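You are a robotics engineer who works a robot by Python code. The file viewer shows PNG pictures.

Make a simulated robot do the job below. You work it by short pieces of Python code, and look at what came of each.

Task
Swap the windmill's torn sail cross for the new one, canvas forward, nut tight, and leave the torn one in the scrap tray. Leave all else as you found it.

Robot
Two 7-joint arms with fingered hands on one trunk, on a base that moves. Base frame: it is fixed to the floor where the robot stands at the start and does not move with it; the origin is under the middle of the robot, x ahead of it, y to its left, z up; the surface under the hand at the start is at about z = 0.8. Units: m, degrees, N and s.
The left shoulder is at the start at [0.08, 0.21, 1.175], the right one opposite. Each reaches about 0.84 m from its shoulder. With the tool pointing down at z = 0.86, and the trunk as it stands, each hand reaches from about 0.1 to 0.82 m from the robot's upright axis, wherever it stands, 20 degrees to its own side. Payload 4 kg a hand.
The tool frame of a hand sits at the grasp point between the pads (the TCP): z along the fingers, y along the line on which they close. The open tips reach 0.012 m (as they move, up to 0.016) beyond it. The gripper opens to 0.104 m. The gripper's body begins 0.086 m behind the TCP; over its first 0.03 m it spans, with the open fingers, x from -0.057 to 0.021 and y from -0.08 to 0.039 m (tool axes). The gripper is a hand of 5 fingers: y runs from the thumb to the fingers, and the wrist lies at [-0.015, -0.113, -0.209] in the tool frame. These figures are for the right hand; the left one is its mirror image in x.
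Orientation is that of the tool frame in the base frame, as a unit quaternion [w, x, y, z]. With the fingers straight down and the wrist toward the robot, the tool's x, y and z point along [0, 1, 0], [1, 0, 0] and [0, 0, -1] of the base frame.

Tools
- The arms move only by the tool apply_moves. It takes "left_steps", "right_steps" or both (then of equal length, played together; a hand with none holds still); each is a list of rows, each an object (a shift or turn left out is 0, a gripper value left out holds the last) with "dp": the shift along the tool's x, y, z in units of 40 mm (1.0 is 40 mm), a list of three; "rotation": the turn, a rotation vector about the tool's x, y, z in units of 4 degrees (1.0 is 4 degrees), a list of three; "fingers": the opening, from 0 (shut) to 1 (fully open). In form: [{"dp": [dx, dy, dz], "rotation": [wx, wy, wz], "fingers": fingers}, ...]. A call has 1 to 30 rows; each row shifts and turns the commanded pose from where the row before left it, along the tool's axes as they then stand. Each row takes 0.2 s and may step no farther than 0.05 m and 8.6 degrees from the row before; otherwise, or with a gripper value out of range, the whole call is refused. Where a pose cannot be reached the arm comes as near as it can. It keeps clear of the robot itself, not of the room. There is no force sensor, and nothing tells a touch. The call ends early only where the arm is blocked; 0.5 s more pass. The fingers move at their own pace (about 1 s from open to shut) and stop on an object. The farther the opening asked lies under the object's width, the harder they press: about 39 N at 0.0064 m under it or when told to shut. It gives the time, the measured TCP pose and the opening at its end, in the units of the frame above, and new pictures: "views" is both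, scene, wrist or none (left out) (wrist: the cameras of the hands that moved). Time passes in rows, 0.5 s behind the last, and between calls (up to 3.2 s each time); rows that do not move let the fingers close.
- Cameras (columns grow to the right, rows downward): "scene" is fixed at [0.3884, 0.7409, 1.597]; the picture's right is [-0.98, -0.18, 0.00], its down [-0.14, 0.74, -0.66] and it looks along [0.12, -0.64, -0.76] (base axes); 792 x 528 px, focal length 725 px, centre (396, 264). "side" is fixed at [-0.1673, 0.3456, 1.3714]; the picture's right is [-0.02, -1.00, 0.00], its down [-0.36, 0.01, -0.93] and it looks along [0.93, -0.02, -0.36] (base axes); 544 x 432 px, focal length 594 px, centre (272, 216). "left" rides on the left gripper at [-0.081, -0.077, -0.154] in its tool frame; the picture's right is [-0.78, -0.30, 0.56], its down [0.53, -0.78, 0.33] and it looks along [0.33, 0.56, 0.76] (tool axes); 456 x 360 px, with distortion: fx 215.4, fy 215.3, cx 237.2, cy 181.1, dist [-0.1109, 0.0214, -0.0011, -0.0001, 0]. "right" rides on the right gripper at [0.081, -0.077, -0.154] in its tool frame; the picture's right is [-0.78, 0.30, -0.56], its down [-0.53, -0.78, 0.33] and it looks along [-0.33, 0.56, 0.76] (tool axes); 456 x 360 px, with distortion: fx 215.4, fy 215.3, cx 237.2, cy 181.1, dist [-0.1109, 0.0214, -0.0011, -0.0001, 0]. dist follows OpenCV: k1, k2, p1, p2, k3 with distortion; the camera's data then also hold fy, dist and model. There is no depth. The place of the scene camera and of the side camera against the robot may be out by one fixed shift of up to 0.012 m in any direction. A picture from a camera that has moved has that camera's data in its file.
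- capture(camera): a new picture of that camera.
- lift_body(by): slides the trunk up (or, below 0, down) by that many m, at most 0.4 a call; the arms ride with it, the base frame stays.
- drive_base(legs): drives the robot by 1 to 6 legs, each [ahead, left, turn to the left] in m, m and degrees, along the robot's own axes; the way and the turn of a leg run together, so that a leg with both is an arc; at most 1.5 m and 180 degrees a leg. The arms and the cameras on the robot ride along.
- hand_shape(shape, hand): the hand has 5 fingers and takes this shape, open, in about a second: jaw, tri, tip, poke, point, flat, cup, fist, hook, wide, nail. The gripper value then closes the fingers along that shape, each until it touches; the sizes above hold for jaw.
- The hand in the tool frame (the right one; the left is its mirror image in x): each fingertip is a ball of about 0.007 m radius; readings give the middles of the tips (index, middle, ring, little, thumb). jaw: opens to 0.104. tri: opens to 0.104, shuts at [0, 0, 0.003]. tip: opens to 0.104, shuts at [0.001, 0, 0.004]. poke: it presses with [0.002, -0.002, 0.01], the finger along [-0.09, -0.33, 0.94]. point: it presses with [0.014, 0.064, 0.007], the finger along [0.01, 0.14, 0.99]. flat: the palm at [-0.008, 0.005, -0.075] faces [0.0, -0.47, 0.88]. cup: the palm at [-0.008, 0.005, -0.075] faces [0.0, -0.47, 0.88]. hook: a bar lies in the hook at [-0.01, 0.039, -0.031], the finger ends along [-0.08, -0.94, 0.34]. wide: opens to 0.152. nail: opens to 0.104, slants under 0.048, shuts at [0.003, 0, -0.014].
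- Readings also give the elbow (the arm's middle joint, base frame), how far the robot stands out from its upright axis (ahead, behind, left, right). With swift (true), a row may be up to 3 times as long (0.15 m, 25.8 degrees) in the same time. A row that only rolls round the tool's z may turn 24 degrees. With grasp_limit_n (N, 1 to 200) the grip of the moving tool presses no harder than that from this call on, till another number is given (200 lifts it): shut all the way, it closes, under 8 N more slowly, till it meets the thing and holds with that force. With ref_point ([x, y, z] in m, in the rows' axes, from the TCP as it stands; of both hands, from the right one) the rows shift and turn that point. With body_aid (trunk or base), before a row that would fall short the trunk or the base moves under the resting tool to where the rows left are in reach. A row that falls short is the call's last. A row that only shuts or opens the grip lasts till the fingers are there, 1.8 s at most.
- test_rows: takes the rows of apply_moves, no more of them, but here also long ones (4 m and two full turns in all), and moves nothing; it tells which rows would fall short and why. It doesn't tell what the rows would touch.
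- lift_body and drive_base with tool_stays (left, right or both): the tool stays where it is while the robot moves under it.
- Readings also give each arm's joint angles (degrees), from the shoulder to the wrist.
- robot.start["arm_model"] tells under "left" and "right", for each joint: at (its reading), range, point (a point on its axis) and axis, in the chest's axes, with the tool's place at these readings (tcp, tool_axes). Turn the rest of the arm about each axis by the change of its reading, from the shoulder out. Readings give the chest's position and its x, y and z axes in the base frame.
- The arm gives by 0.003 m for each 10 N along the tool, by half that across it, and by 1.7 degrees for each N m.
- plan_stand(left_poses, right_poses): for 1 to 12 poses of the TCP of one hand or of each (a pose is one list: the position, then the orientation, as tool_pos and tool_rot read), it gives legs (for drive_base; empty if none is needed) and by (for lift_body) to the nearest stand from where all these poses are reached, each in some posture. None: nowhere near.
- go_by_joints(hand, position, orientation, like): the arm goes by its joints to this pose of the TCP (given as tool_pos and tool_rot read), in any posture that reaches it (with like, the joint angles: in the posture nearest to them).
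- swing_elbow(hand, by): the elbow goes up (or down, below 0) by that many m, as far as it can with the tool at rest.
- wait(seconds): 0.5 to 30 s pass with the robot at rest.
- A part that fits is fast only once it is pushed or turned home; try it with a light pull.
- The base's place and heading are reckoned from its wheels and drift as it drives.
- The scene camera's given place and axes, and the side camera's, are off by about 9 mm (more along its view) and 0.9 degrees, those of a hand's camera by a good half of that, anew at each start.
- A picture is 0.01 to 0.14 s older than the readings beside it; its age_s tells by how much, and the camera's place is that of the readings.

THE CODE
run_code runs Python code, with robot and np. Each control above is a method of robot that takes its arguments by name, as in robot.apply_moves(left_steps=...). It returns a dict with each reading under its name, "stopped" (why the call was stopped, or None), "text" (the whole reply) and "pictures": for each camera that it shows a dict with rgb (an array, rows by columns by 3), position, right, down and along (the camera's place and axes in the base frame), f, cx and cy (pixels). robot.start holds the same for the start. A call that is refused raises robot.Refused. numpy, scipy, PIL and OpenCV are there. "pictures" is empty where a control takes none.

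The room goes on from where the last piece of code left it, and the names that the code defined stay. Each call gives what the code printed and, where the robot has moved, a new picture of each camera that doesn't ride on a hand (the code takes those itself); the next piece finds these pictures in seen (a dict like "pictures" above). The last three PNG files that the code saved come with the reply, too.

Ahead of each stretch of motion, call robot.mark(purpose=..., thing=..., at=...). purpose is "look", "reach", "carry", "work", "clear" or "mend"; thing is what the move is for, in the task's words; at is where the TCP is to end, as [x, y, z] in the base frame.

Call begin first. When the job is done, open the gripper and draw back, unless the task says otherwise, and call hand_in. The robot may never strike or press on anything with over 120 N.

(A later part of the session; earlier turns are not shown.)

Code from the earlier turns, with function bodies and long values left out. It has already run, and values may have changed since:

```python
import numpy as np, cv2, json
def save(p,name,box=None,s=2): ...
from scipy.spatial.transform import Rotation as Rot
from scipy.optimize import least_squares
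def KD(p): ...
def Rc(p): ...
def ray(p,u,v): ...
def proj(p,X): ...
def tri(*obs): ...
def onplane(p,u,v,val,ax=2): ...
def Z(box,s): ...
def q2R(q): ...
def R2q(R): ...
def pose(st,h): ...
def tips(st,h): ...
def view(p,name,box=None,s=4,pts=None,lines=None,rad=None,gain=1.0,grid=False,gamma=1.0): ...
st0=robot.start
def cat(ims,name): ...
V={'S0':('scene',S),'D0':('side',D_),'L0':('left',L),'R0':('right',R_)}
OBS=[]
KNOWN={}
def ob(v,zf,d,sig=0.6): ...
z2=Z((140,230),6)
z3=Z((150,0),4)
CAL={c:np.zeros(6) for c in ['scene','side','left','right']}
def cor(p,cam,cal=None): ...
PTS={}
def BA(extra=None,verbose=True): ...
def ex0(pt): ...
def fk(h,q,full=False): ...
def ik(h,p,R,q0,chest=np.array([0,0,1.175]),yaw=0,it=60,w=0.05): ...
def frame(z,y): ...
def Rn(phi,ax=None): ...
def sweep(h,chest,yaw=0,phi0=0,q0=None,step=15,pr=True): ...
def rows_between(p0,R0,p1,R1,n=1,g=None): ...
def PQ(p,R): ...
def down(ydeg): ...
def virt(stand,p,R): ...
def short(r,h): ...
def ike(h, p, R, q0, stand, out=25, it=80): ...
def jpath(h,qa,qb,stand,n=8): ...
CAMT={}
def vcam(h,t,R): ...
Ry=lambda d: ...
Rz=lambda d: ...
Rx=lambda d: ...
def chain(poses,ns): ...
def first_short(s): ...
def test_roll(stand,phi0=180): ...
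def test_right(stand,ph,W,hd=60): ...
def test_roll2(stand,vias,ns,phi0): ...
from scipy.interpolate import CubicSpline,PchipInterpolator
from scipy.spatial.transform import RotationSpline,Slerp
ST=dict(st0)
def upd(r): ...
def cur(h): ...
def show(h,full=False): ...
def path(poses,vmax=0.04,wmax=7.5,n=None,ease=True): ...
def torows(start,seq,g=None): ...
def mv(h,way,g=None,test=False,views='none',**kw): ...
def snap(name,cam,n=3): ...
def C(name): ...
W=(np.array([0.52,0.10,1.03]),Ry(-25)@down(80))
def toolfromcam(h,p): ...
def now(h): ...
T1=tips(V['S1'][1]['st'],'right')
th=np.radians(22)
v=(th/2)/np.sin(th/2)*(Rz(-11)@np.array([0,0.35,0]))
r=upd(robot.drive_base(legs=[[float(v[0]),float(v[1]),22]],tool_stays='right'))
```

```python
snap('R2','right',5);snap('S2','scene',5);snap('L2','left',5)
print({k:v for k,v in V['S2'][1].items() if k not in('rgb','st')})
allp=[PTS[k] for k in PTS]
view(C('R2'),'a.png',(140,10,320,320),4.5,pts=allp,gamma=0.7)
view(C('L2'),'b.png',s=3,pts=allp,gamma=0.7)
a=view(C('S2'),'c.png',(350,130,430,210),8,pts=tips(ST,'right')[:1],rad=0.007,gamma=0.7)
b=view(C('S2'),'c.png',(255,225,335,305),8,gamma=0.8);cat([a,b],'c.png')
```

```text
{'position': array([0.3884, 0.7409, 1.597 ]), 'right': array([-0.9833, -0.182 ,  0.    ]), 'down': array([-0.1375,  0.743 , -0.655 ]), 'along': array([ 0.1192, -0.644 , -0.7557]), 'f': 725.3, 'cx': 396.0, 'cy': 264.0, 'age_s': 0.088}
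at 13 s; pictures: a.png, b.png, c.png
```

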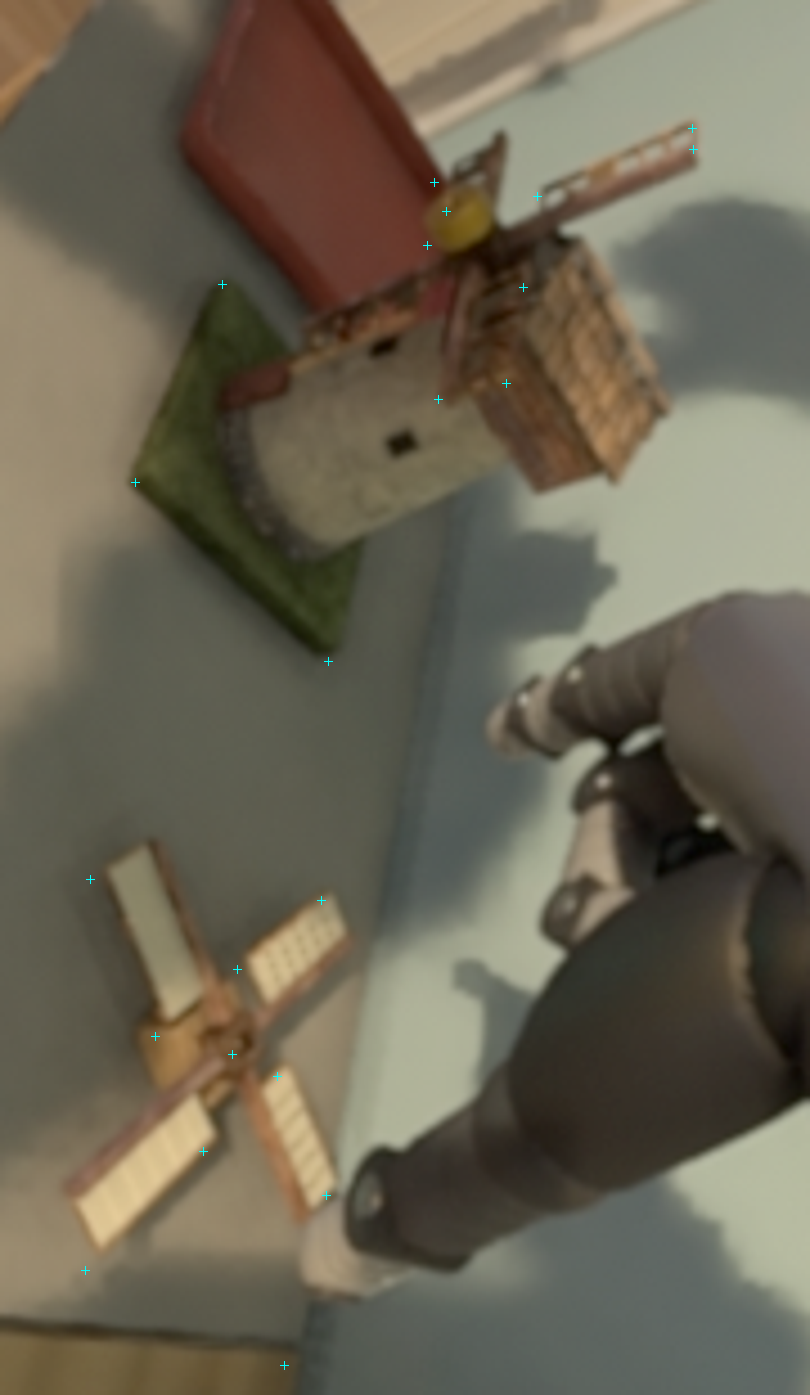

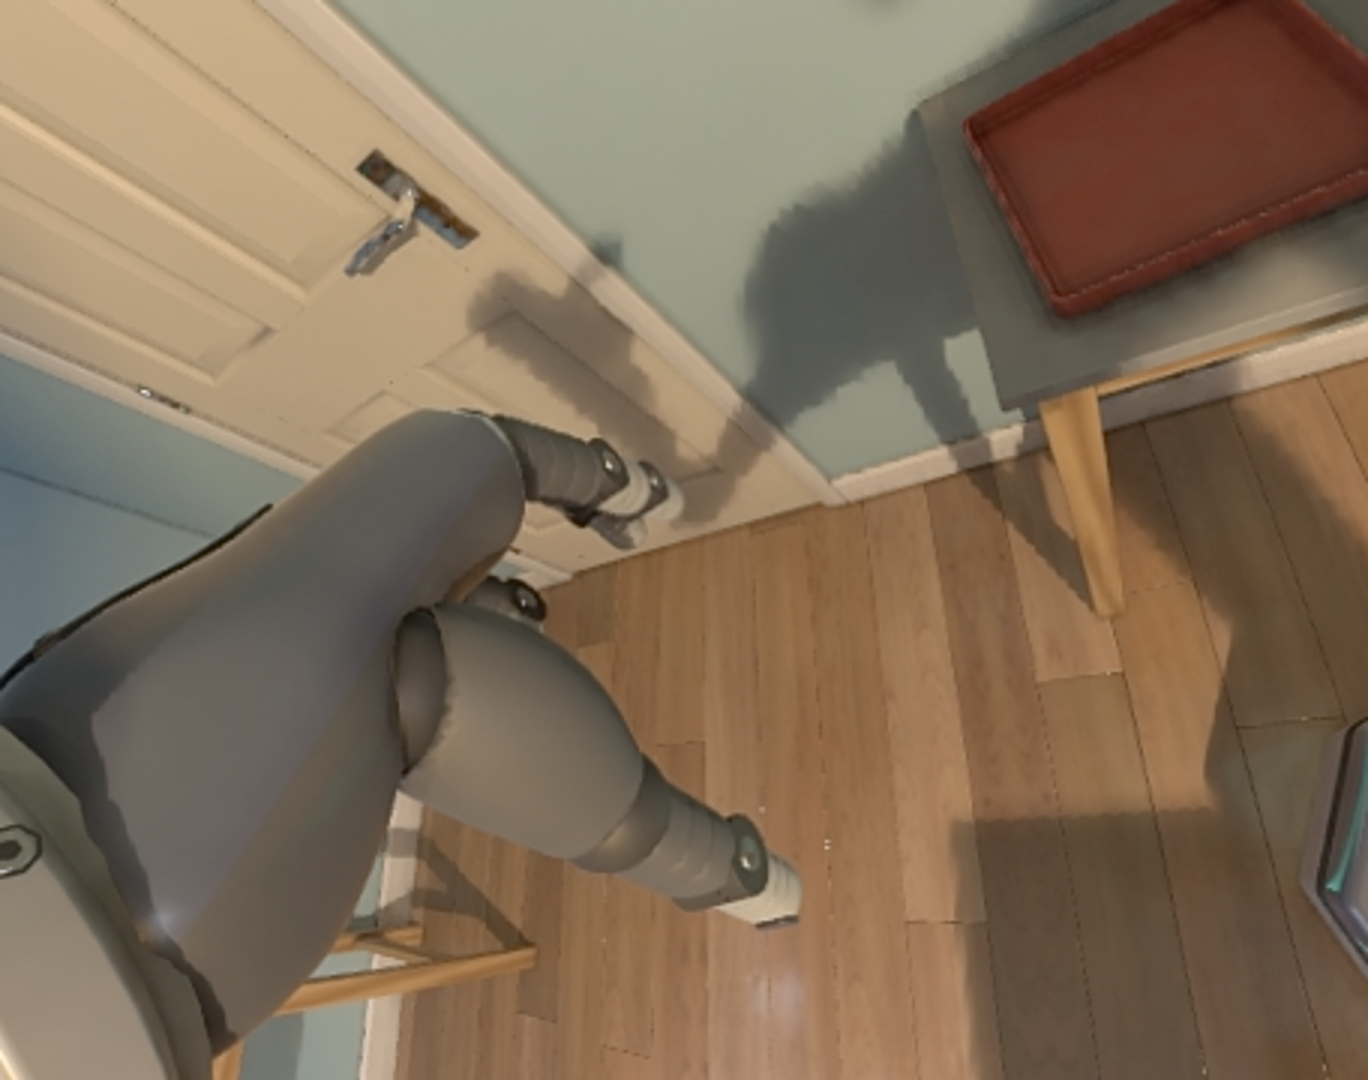

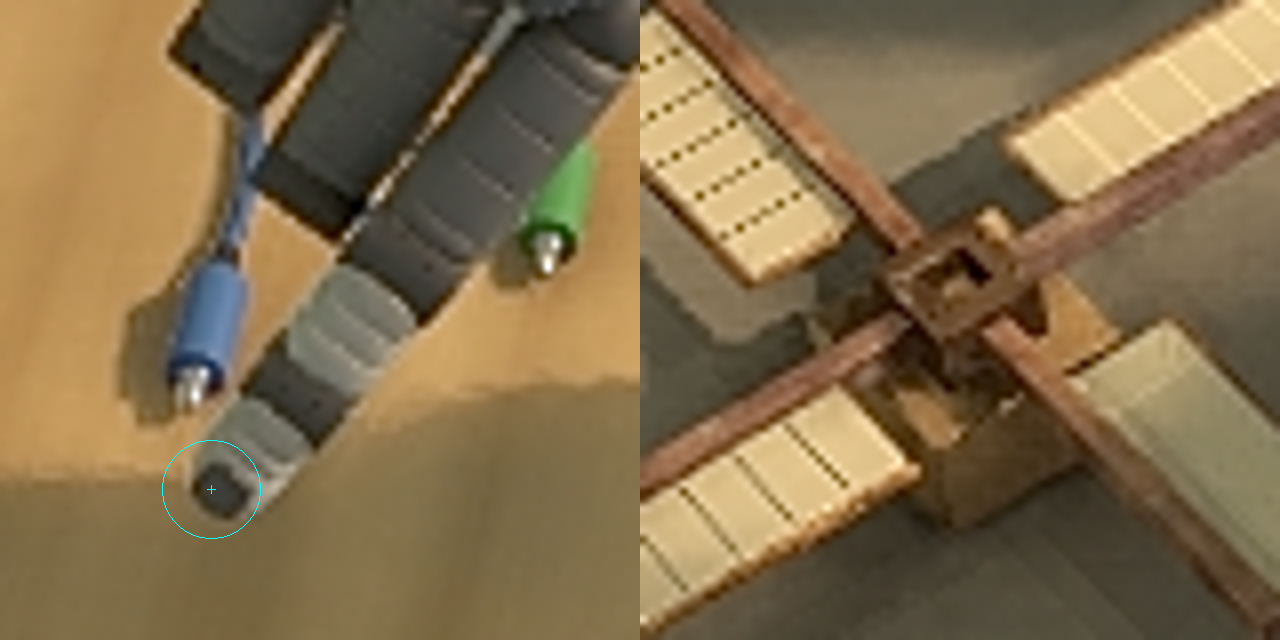

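```python
OLD={'L0','R0','R1'};OLDK=set(KNOWN)
DR=np.zeros(3)
def drift(d): 
    R=Rot.from_euler('z',d[2]).as_matrix();c=np.array([0.5,0.3,0])
    return R,c+np.array([d[0],d[1],0])-R@c
VN={}   # per view pose noise
def getcam(v,cal=None,d=None,vn=None):
    cam,p=V[v];q=cor(p,cam,cal)
    if v in OLD:
        R,t=drift(DR if d is None else d);q['position']=R@q['position']+t
        for k in('right','down','along'):q[k]=R@q[k]
    return q
C=getcam
def BA(extra=None,verbose=True,only=None):
    global DR
    cnt={}
    for o in OBS: cnt[o[1]]=cnt.get(o[1],0)+1
    names=sorted(n for n in cnt if n not in KNOWN and cnt[n]>=2)
    for n in names:
        if n not in PTS: PTS[n]=tri(*[(getcam(o[0]),o[2],o[3]) for o in OBS if o[1]==n])[0]
    cams=list(CAL)
    x0=np.concatenate([CAL[c] for c in cams]+[DR]+[PTS[n] for n in names])
    use=[o for o in OBS if o[1] in KNOWN or o[1] in names]
    vs=sorted({o[0] for o in use});byv={v:[o for o in use if o[0]==v] for v in vs}
    def f(x,ret=False):
        cal={c:x[6*i:6*i+6] for i,c in enumerate(cams)};d=x[24:27];R,t=drift(d)
        pt={k:(R@X+t if k in OLDK else X) for k,X in KNOWN.items()};pt.update({n:x[27+3*i:30+3*i] for i,n in enumerate(names)})
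        r=[];rep=[]
        for v in vs:
            e=proj(getcam(v,cal,d),[pt[o[1]] for o in byv[v]])-np.array([o[2:4] for o in byv[v]])
            r.append((e/np.array([o[4] for o in byv[v]])[:,None]).ravel())
            if ret: rep+=[(v,o[1],ee) for o,ee in zip(byv[v],e)]
        for c in cams:
            s=(0.01,0.015) if c in('scene','side') else (0.004,0.008)
            r.append(cal[c][:3]/s[0]);r.append(cal[c][3:]/s[1])
        r.append(d/0.02)
        if extra: r.append(np.array(extra(pt)))
        if ret: return cal,d,pt,rep
        return np.concatenate(r)
    so=least_squares(f,x0,loss='soft_l1',f_scale=2,x_scale=0.01)
    cal,DR,pt,rep=f(so.x,True)
    CAL.update(cal);PTS.update({n:pt[n] for n in names})
    sd=np.sqrt(np.diag(np.linalg.inv(so.jac.T@so.jac)))
    if verbose:
        for c in cams: print(c,(CAL[c][:3]*1000).round(1),np.degrees(CAL[c][3:]).round(2))
        print('drift',DR[:2]*1000,np.degrees(DR[2]))
        for i,n in enumerate(names):
            if only is None or n in only: print(n,PTS[n],(sd[27+3*i:30+3*i]*1000).round(1))
        print('rms',np.sqrt(np.mean([e@e for _,_,e in rep])),[(v,n,e.round(1)) for v,n,e in rep if e@e>2.5])
z5=Z((140,10),4.5)
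ob('R2',z5,{'Eo':(103,868),'Ei':(170,1025),'Ao':(331,892),'Ai':(246,958),'Bo':(339,1185),'Bi':(287,1065),'Co':(100,1251),'Ci':(218,1136),'nh':(238,1042),'nut':(451,208),'tTo':(697,120),'tTi':(544,192),'bFR':(137,478),'bFL':(225,283),'bBR':(335,648),'tRo':(515,377)},0.9)
T2=tips(ST,'right');KNOWN['R2ix']=T2[0]
ob('S2',Z((350,130),8),{'R2ix':(235,470)},1.0)
BA(ex0)
L2=C('L2');z6=Z((0,0),3)
print('BL',tri((C('L0'),*z3(55,805)),(L2,*z6(962,122))))
for z in(0.82,0.83):
  print([onplane(L2,*z6(*xy),z) for xy in[(962,122),(1058,305),(1368,168),(1180,0),(1300,0),(1368,70)]], onplane(C('L0'),*z3(418,875),z),onplane(C('L0'),*z3(255,612),z))
print(tri((C('L0'),*z3(416,872)),(C('R1'),*Z((165,0),10)(185,390))))
```

```text
scene [ -4.6   2.8 -11.4] [-0.28 -0.89  0.26]
side [-0.4 -8.5  7.9] [ 0.22 -0.65 -0.1 ]
left [3.2 1.  6.9] [0.23 0.79 0.37]
right [-1.5 -0.6 -6.1] [-0.17 -0.16  0.06]
drift [2.2139 5.2228] 0.4718977733637923
Ai [0.664  0.1653 0.835 ] [1.4 1.  1.7]
Ao [0.7063 0.2174 0.8358] [1.5 1.1 1.6]
Bi [0.7048 0.1301 0.8359] [1.6 1.  1.8]
Bo [0.7576 0.0884 0.8361] [1.9 1.2 1.9]
Ci [0.6711 0.0897 0.8361] [1.5 1.  1.8]
Co [0.6286 0.0376 0.8358] [1.5 0.9 1.8]
Ei [0.6301 0.1243 0.8357] [1.3 1.  1.7]
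Eo [0.5775 0.1675 0.8355] [1.1 1.  1.6]
bBR [0.6874 0.3562 0.8159] [2.1 1.5 1.8]
bFL [0.5347 0.499  0.8143] [2.  1.9 1.7]
bFR [0.5386 0.3492 0.8149] [1.2 1.3 1.5]
blue [ 0.6018 -0.088   0.8068] [2.7 4.4 5.7]
nh [0.6657 0.1284 0.8435] [1.6 1.  1.9]
nut [0.5231 0.4253 0.9753] [1.4 1.1 1.1]
tLi [0.5443 0.4533 0.9481] [5.1 1.6 3.7]
tLo [0.544  0.5166 0.9398] [1.9 1.6 2.5]
tRi [0.5528 0.3986 0.9988] [5.7 1.2 3.6]
tRo [0.5489 0.3313 1.0023] [1.1 1.  1. ]
tRs [0.5452 0.3312 0.9762] [1.2 1.  1.1]
tTi [0.5454 0.4534 1.0025] [1.9 1.4 1.3]
tTo [0.5449 0.4531 1.0702] [1.6 1.1 1. ]
tTs [0.5408 0.4255 1.072 ] [1.6 1.1 1.1]
tabB [0.7948 0.0111 0.8026] [3.  2.5 3.4]
tabF [ 0.4278 -0.0013  0.8027] [1.6 2.3 3.4]
rms 0.7823595831856371 [('L0', 'L0th', array([-1.8, -1.9])), ('L0', 'tTi', array([ 2.4, -0.1])), ('L0', 'tLo', array([-0. ,  2.7])), ('R1', 'tTs', array([ 0.2, -2.6])), ('R1', 'bBR', array([0.5, 2.2]))]
BL (array([0.6774, 0.8146, 0.8292]), array([0.0013, 0.0013]))
[array([0.6921, 0.8152, 0.82  ]), array([0.4536, 0.7847, 0.82  ]), array([0.4809, 0.5865, 0.82  ]), array([0.7191, 0.6264, 0.82  ]), array([0.6558, 0.5658, 0.82  ]), array([0.5614, 0.559 , 0.82  ])] [0.4705 0.5479 0.82  ] [0.7177 0.5919 0.82  ]
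[array([0.6785, 0.8149, 0.83  ]), array([0.4456, 0.7851, 0.83  ]), array([0.4723, 0.5916, 0.83  ]), array([0.7049, 0.6305, 0.83  ]), array([0.643 , 0.5714, 0.83  ]), array([0.5509, 0.5648, 0.83  ])] [0.466  0.5438 0.83  ] [0.7074 0.5868 0.83  ]
(array([0.4752, 0.5489, 0.8204]), array([0.0024, 0.0024]))
at 13 s; pictures: none, as the robot has not moved
```

```python
NUT=PTS['nut'].copy();YAW=2.0;AX=np.array([np.cos(np.radians(YAW)),np.sin(np.radians(YAW)),0])
way=[(np.array([0.37,0.68,1.01]),Ry(-30)@down(-70)),(NUT-0.065*AX,Rn(330))]
seq=path([cur('left')]+way,wmax=8.2);print(len(seq))
for p,R in seq[::3]: print(p,R[:,2],'wrist',p+R@[0.015,-0.113,-0.209])
sq=[cur('left')]+seq[2::3]+[seq[-1],(NUT-0.04*AX,Rn(390)),(NUT-0.02*AX,Rn(450)),(NUT+0.003*AX,Rn(450))]
rows=chain(sq,[1]*(len(sq)-1))+[{'rotation':[0,0,-20/4]}]*15
print(len(rows),short(robot.test_rows(left_steps=rows),'left'))
mv('left',way,g=0.45,wmax=8.2,test=True)
```

```text
25
[0.1653 0.8971 1.0915] [ 0.0141  0.014  -0.9998] wrist [0.0505 0.8723 1.2985]
[0.2296 0.845  1.0658] [ 0.1426  0.0507 -0.9885] wrist [0.0894 0.8584 1.2577]
[0.2862 0.7917 1.0433] [ 0.2714  0.0222 -0.9622] wrist [0.1397 0.8532 1.2206]
[0.3358 0.7339 1.0235] [ 0.3886 -0.0132 -0.9213] wrist [0.2003 0.8338 1.1918]
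[0.3754 0.6696 1.0079] [ 0.5244  0.0096 -0.8514] wrist [0.25   0.7802 1.1774]
[0.4067 0.6046 0.9955] [ 0.6973  0.098  -0.71  ] wrist [0.2696 0.6952 1.1677]
[0.4317 0.5416 0.9856] [ 0.8596  0.1627 -0.4843] wrist [0.2675 0.6035 1.1466]
[0.4496 0.4784 0.9786] [ 0.9671  0.1407 -0.212 ] wrist [0.2568 0.5191 1.1123]
[0.4581 0.4231 0.9753] [0.9994 0.0349 0.    ] wrist [0.2477 0.4592 1.0807]
27 None
rows 25 short: None
at 13 s; pictures: scene, side
```

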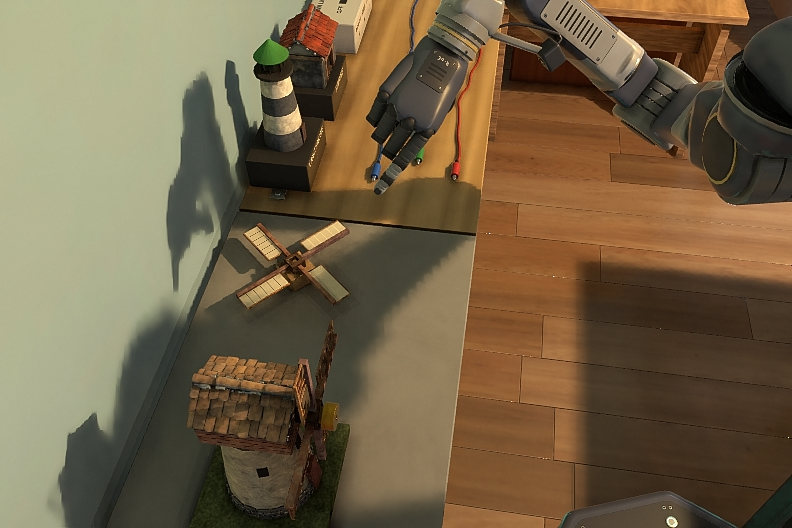

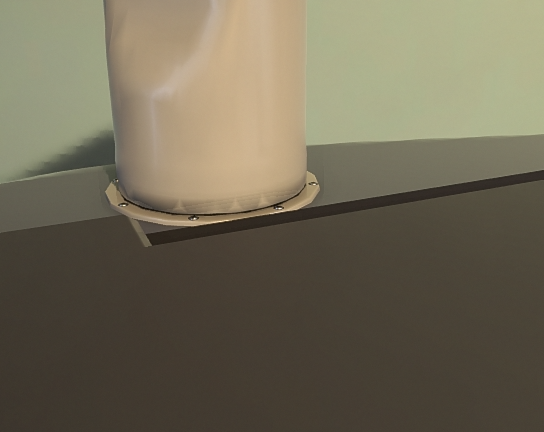

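```python
robot.mark(purpose='reach',thing='nut',at=list(map(float,way[-1][0])))
mv('left',way,g=0.45,wmax=8.2);show('left',True)
snap('L3','left',5);snap('S3','scene',5);snap('R3','right',5)
print(now('left')[0])
allp=[PTS[k] for k in PTS]
view(C('L3'),'a.png',s=3,pts=allp,gamma=0.7)
view(C('S3'),'b.png',(280,310,480,528),5,pts=tips(ST,'left')[[0,1,4]],rad=0.007,gamma=0.7)
view(C('R3'),'c.png',(160,0,310,120),8,pts=tips(ST,'left')[[0,1,4]],rad=0.007,gamma=0.7)
```

```text
left t 19.3 [0.459  0.423  0.9771] z [0.9993 0.0372 0.0036] y [ 0.0215 -0.4955 -0.8684] w 0.0461 q [14.5, 54.5, -90.3, 114.3, 8.4, -69.1, -86.2] elbow [0.1777, 0.7419, 0.9974] stopped None
   rows 25 err mm [ 0.9 -0.1  1.8] deg [ 0.28 -0.2   0.13]
left t 19.3 [0.459  0.423  0.9771] z [0.9993 0.0372 0.0036] y [ 0.0215 -0.4955 -0.8684] w 0.0461 q [14.5, 54.5, -90.3, 114.3, 8.4, -69.1, -86.2] elbow [0.1777, 0.7419, 0.9974] stopped None
[[-0.008   0.0296  0.0033]
 [ 0.0093  0.0303  0.0044]
 [ 0.0251 -0.0066 -0.0549]
 [ 0.0351 -0.0072 -0.0617]
 [ 0.     -0.0309  0.0026]]
[0.4573 0.4212 0.9769]
at 19 s; pictures: scene, side, a.png, b.png, c.png
```

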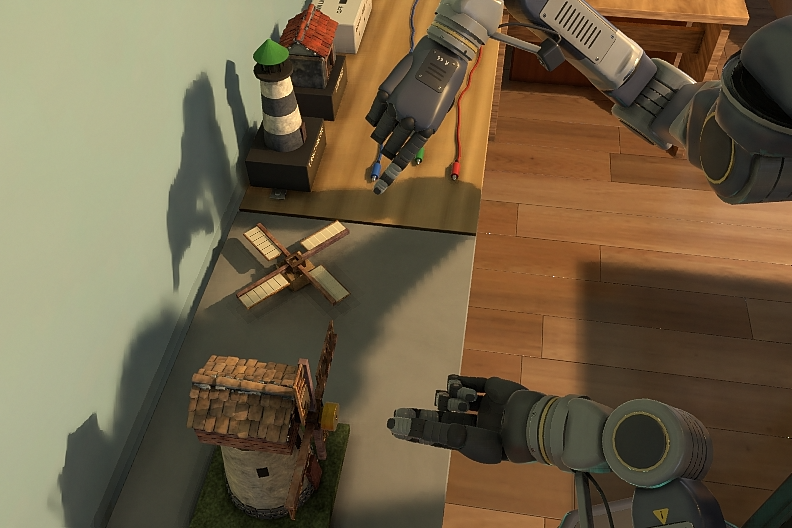

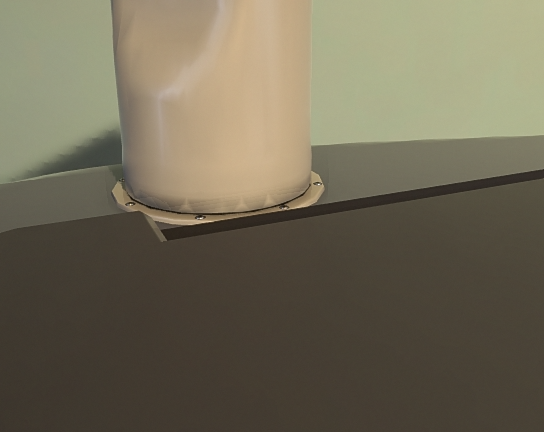

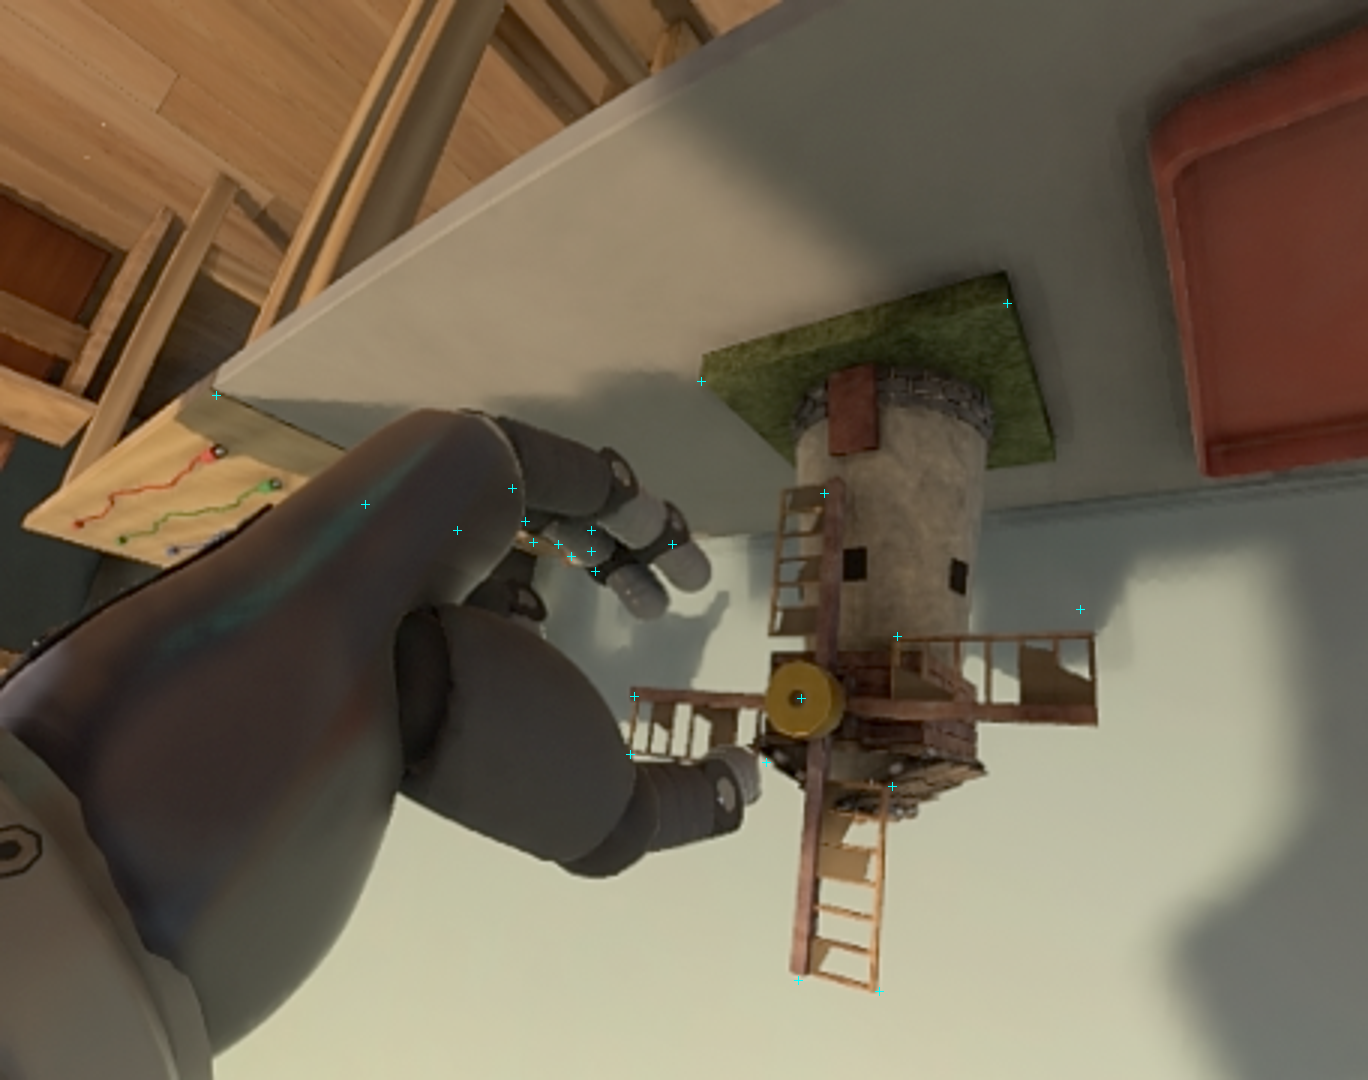

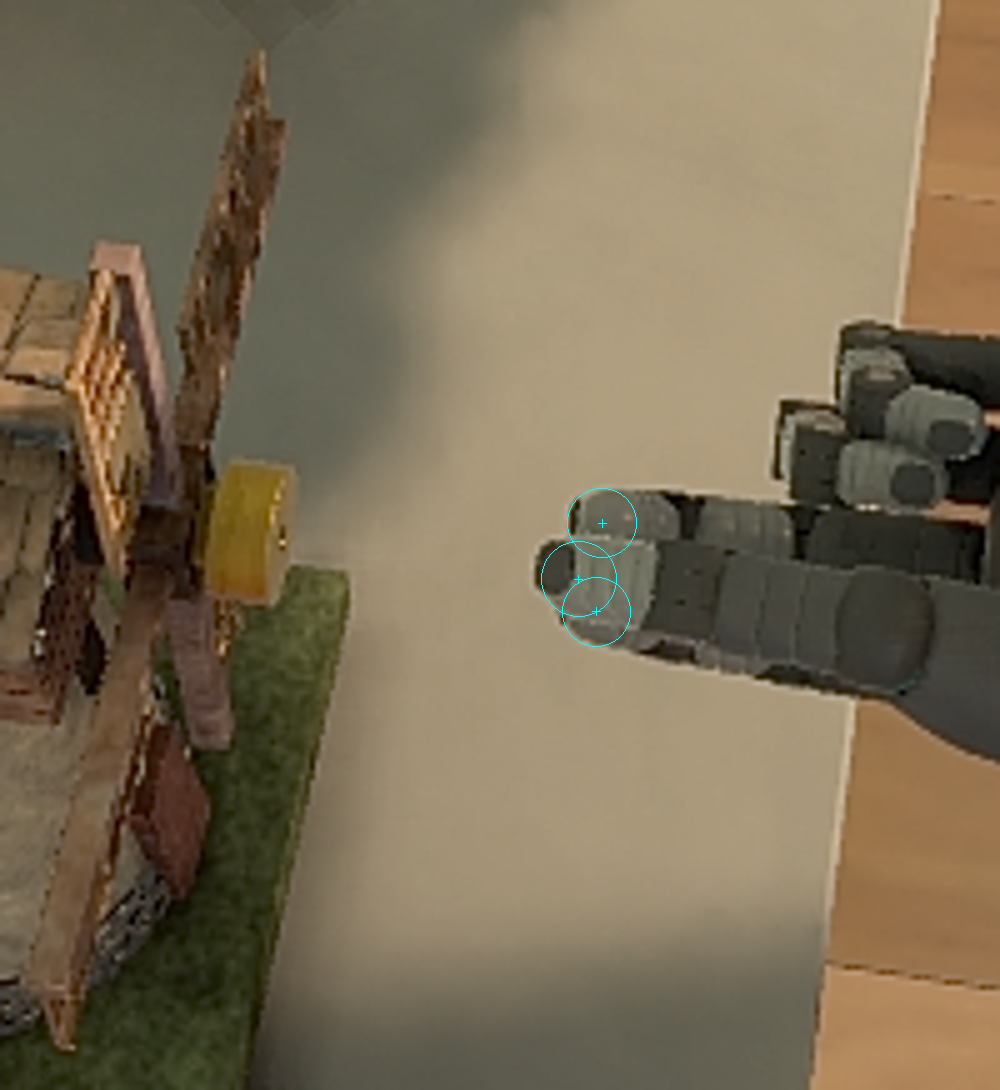

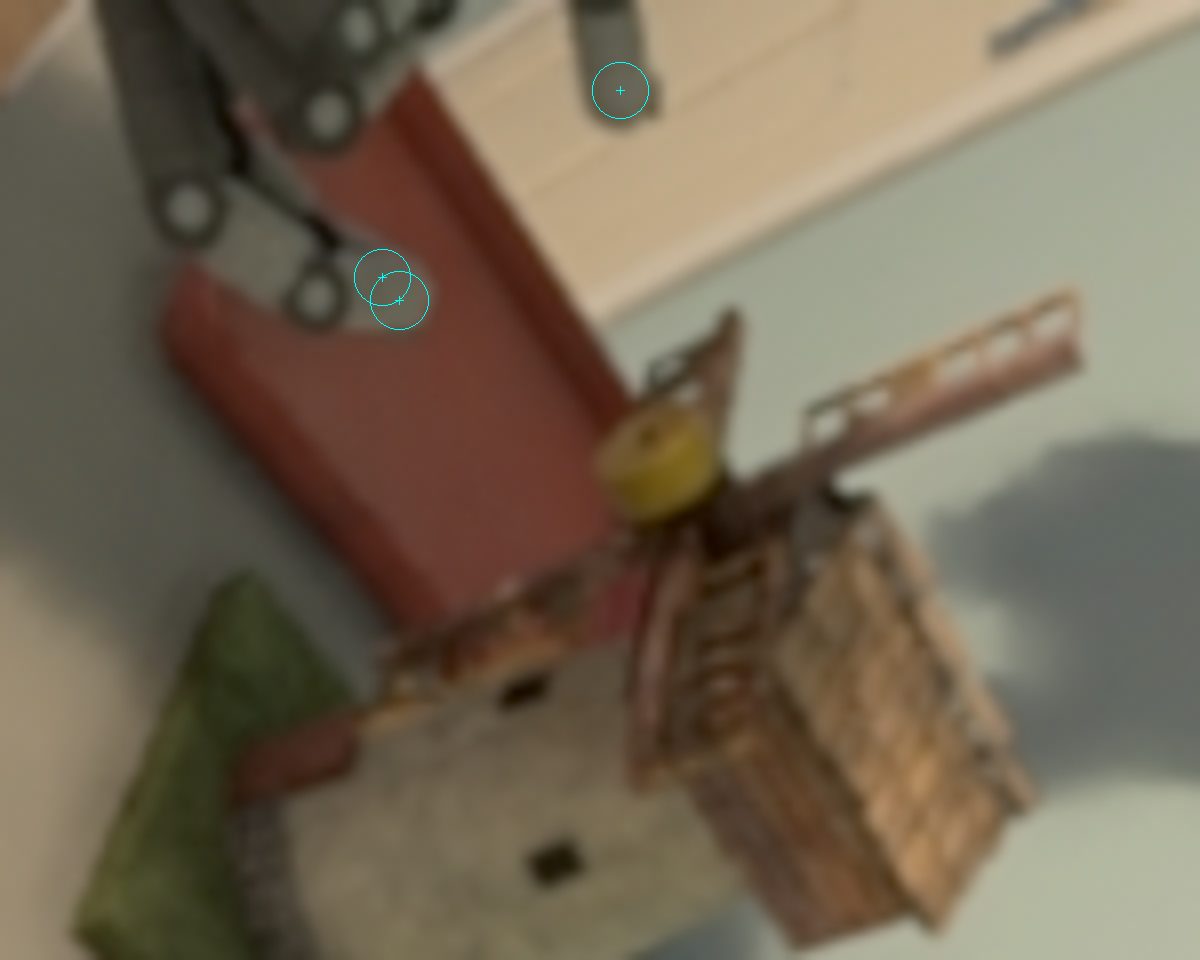

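```python
for i in range(3): print(now('left')[0],now('right')[0])
snap('L3','left',6);snap('S3','scene',6)
view(C('L3'),'a.png',(200,150,380,340),7,gamma=0.7)
view(C('L3'),'b.png',(200,80,360,215),8,gamma=0.7)
view(C('S3'),'c.png',(280,310,350,528),6,gamma=0.7)
```

```text
[0.4573 0.4212 0.9769] [0.5216 0.103  1.0318]
[0.4573 0.4212 0.9769] [0.5216 0.103  1.0318]
[0.4573 0.4212 0.9769] [0.5216 0.103  1.0318]
at 19 s; pictures: a.png, b.png, c.png
```

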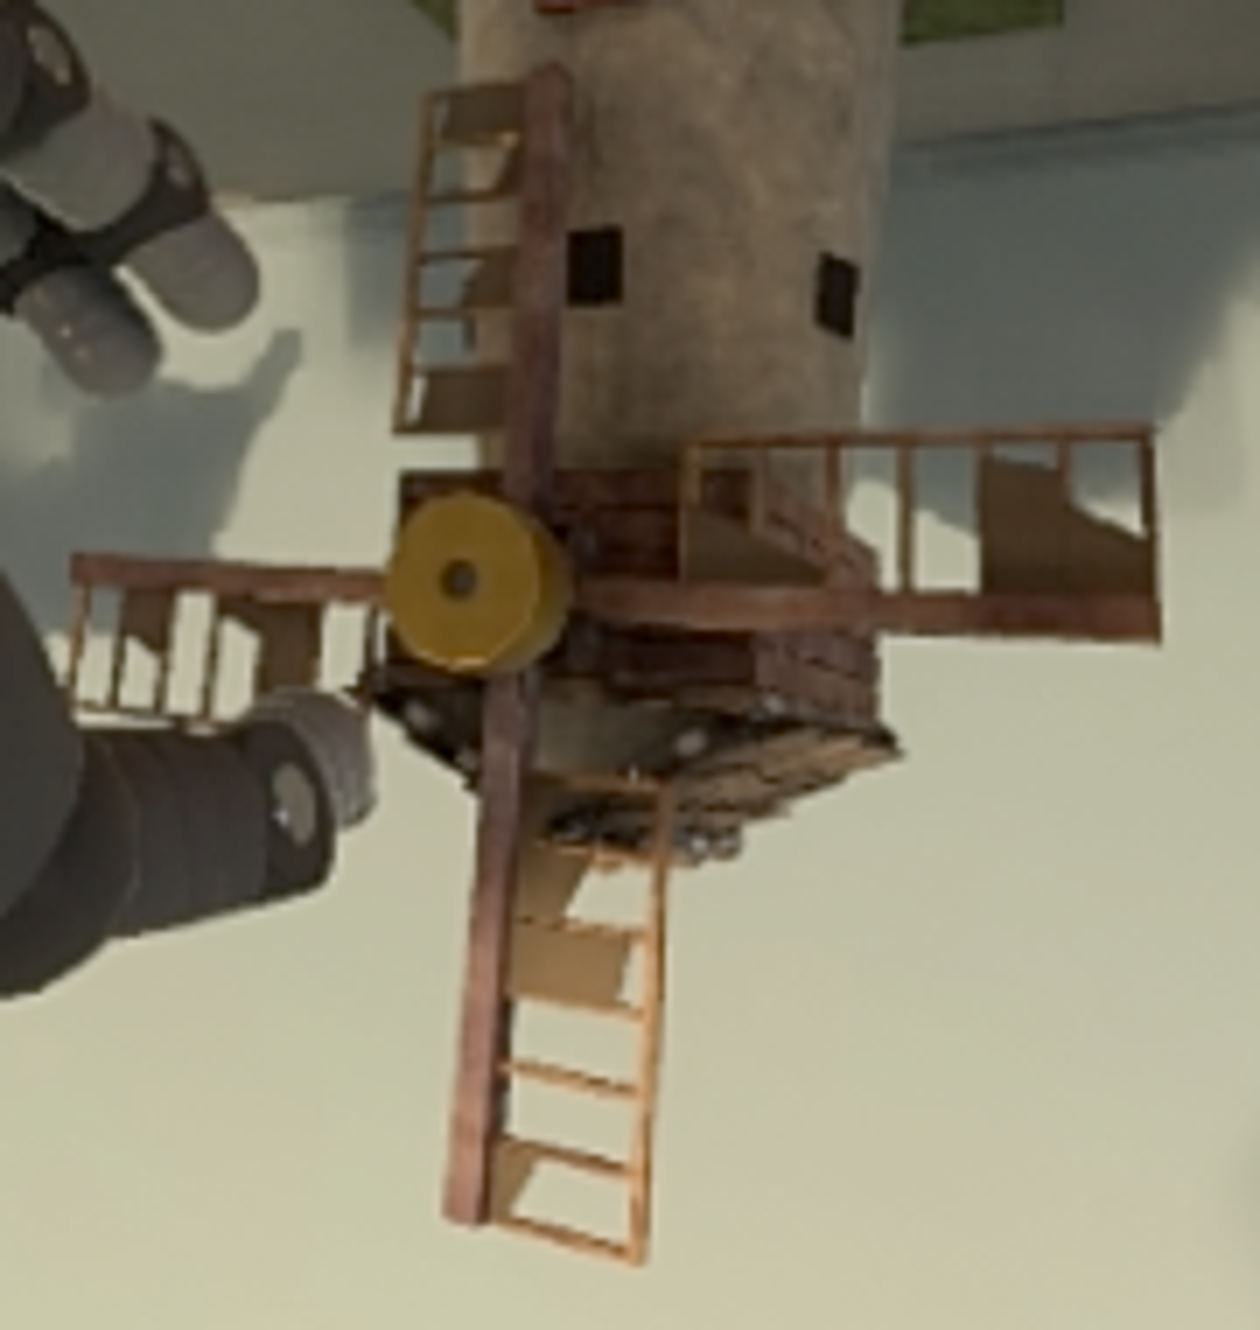

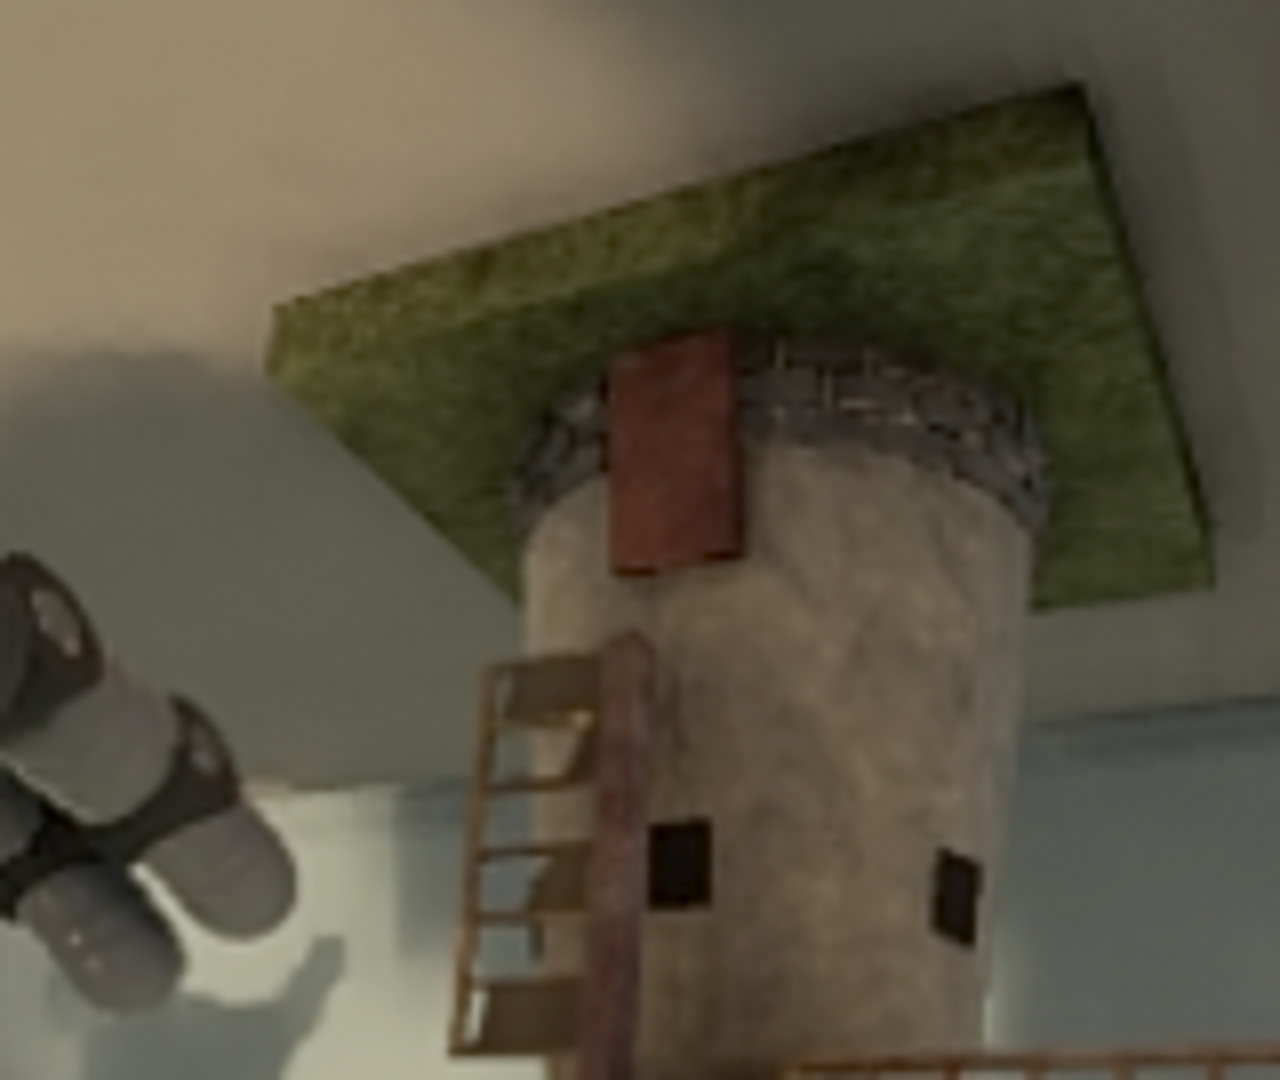

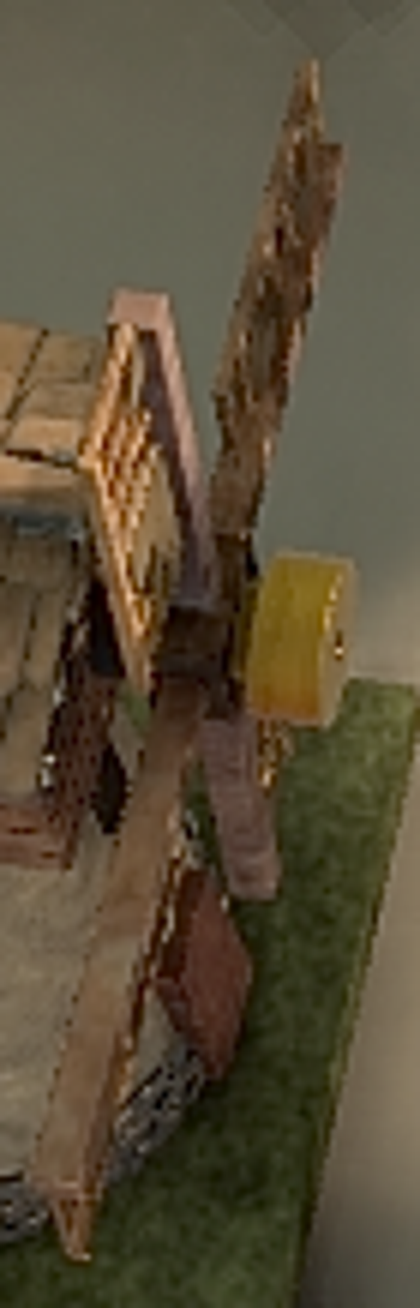

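```python
OBS[:]=[o for o in OBS if not(o[0]=='L0' and o[1] in('tLo','tTi','L0th')) and not(o[0]=='R1' and o[1]=='tTs')]
z7=Z((200,150),7);z8=Z((200,80),8)
ob('L3',z7,{'nut':(460,580),'tBo':(426,96),'tBi':(397,431),'tLo':(1150,429),'tLi':(686,440),'tTo':(643,1262),'tTi':(671,781),'tRo':(70,709),'tTs':(462,1218),'tRs':(72,568)},0.5)
ob('L3',z8,{'bFR':(268,372),'bFL':(1097,168),'bBL':(1215,585)},0.7)
ob('L3',z6,{'tabF':(214,388)},0.8)
ob('D0',z2,{'tBi':(547,555),'bBL':(205,715)},0.7)
T3=tips(ST,'left');p_,R__=now('left');T3=p_+np.array(ST['left_fingertips'])@R__.T
for i,n in enumerate(['ix','mid','ring','lit','th']): KNOWN['L3'+n]=T3[i]
ob('L3',z7,{'L3ix':(210,283),'L3mid':(110,347)},0.8)
ob('R3',Z((160,0),8),{'L3th':(620,97),'L3mid':(402,303)},1.0)
ob('R3',Z((160,0),8),{'nut':(650,440),'tTo':(1075,289),'tTi':(808,414),'bFL':(247,572)},0.9)
ob('S3',Z((280,310),5),{'L3th':(573,574),'L3mid':(605,522)},1.2)
def ex1(pt):
    r=ex0(pt)+[(pt['bBL'][2]-pt['bFR'][2])/0.001]
    O=[pt['t'+k+'o'] for k in 'TLBR'];I=[pt['t'+k+'i'] for k in 'TLBR']
    r+=list((O[0]+O[2]-O[1]-O[3])/0.001)+list((I[0]+I[2]-I[1]-I[3])/0.001)+list((sum(O)-sum(I))/4/0.0005)
    r+=[(np.linalg.norm(O[0]-O[2])-np.linalg.norm(O[1]-O[3]))/0.001]
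    return r
BA(ex1,only=['nut','tTo','tLo','tBo','tRo','tTi','tLi','tBi','tRi','tTs','tRs','bFR','bFL','bBR','bBL','nh'])
O=np.array([PTS['t'+k+'o'] for k in 'TLBR']);n=np.cross(O[1]-O[3],O[0]-O[2]);n/=np.linalg.norm(n);n*=np.sign(n[0])
print('normal',n,np.degrees(np.arctan2(n[1],n[0])),np.degrees(np.arcsin(n[2])),'centre',O.mean(0))
for a,b in[('bBR','bFR'),('bBL','bFL'),('bFL','bFR'),('bBL','bBR')]:
    d=PTS[a]-PTS[b];print(np.degrees(np.arctan2(d[1],d[0])),np.linalg.norm(d))
```

```text
scene [ -1.8   2.5 -12.2] [-0.3  -1.04  0.11]
side [-0.5 -9.4  8. ] [ 0.14 -0.67 -0.14]
left [3.1 1.  6. ] [0.04 0.83 0.19]
right [-1.7 -0.3 -6.9] [-0.05 -0.14 -0.09]
drift [2.3577 5.2691] 0.35915093060834935
bBL [0.6821 0.5052 0.8151] [2.7 1.  1.2]
bBR [0.6866 0.3566 0.8161] [1.7 1.  1.2]
bFL [0.5343 0.5    0.8145] [1.3 0.8 1. ]
bFR [0.5377 0.3493 0.8151] [0.8 0.6 0.8]
nh [0.6658 0.1286 0.8432] [1.3 0.9 1.4]
nut [0.5215 0.4253 0.9762] [0.7 0.6 0.5]
tBi [0.5451 0.3992 0.9486] [1.2 0.7 0.7]
tBo [0.545  0.399  0.8819] [1.  0.6 0.7]
tLi [0.5408 0.4533 0.9503] [1.5 0.6 0.8]
tLo [0.5399 0.5206 0.9494] [0.9 0.6 0.6]
tRi [0.5477 0.3987 1.0016] [1.7 0.8 1.1]
tRo [0.5481 0.3317 1.0029] [0.7 0.6 0.6]
tRs [0.544  0.3313 0.9765] [0.7 0.7 0.7]
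tTi [0.5434 0.4528 1.0031] [1.  0.6 0.5]
tTo [0.5433 0.4533 1.0706] [0.7 0.6 0.5]
tTs [0.5399 0.4258 1.0713] [0.8 0.7 0.7]
rms 0.6662799198053442 [('R1', 'bBR', array([0.4, 2.1])), ('S3', 'L3th', array([ 1.8, -0.5]))]
normal [ 0.9991  0.0419 -0.0035] 2.4040075849543254 -0.19969790419729347 centre [0.5441 0.4262 0.9762]
2.781599521517293 0.14905981453013412
2.002403964989394 0.14794390534232751
91.31019082485044 0.15069296900975643
91.72478923602864 0.1486586672987864
at 19 s; pictures: none, as the robot has not moved
```

```python
cur=now
NUT=PTS['nut'].copy();YAW=2.2;AX=np.array([np.cos(np.radians(YAW)),np.sin(np.radians(YAW)),0])
OFF=np.array([0.0004,0.0008,0])
def npose(d,phi): 
    R=Rn(phi);return NUT+d*AX-R@OFF,R
def circ(c,r,ax=None,n=40):
    F=frame(AX if ax is None else ax,[0,0,1]);t=np.linspace(0,2*np.pi,n)
    return c+r*(np.outer(np.cos(t),F[:,0])+np.outer(np.sin(t),F[:,1]))
def roll_seq(d0,d1,f0,f1,step=20):
    n=int(np.ceil(abs(f1-f0)/step));return [npose(d0+(d1-d0)*t,f0+(f1-f0)*t) for t in np.arange(1,n+1)/n]
robot.mark(purpose='reach',thing='nut',at=list(map(float,npose(-0.02,450)[0])))
mv('left',[npose(-0.02,450)],wmax=8.4);show('left',True)
snap('L4','left',6);snap('S4','scene',6);snap('R4','right',5)
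ls=[circ(NUT,0.0135),circ(NUT+0.012*AX,0.0135)]
def tp(h):
    p,R=now(h);return p+np.array(ST[h+'_fingertips'])@R.T
view(C('L4'),'a.png',(140,60,400,340),5,pts=[PTS[k] for k in PTS],lines=ls,gamma=0.7)
a=view(C('S4'),'b.png',(295,375,395,455),8,pts=tp('left')[[0,1,4]],rad=0.007,lines=ls,gamma=0.7)
b=view(C('R4'),'c.png',(205,15,275,85),9,pts=tp('left')[[0,1,4]],rad=0.007,lines=ls,gamma=0.7);cat([a,b],'b.png')
view(C('L4'),'c.png',s=2,gamma=0.8)
```

```text
left t 23.0 [0.5031 0.4259 0.9751] z [ 0.9991  0.0416 -0.0029] y [-0.0416  0.9991  0.0019] w 0.0461 q [-32.1, 82.9, -127.1, 73.3, 25.7, -115.8, -137.5] elbow [0.2931, 0.5442, 1.146] stopped None
   rows 16 err mm [ 1.5  2.1 -1.5] deg [0.1  0.17 0.18]
left t 23.0 [0.5031 0.4259 0.9751] z [ 0.9991  0.0416 -0.0029] y [-0.0416  0.9991  0.0019] w 0.0461 q [-32.1, 82.9, -127.1, 73.3, 25.7, -115.8, -137.5] elbow [0.2931, 0.5442, 1.146] stopped None
[[-0.008   0.0296  0.0033]
 [ 0.0093  0.0303  0.0044]
 [ 0.0251 -0.0066 -0.0549]
 [ 0.0351 -0.0072 -0.0617]
 [ 0.     -0.0309  0.0026]]
at 23 s; pictures: scene, side, a.png, b.png, c.png
```

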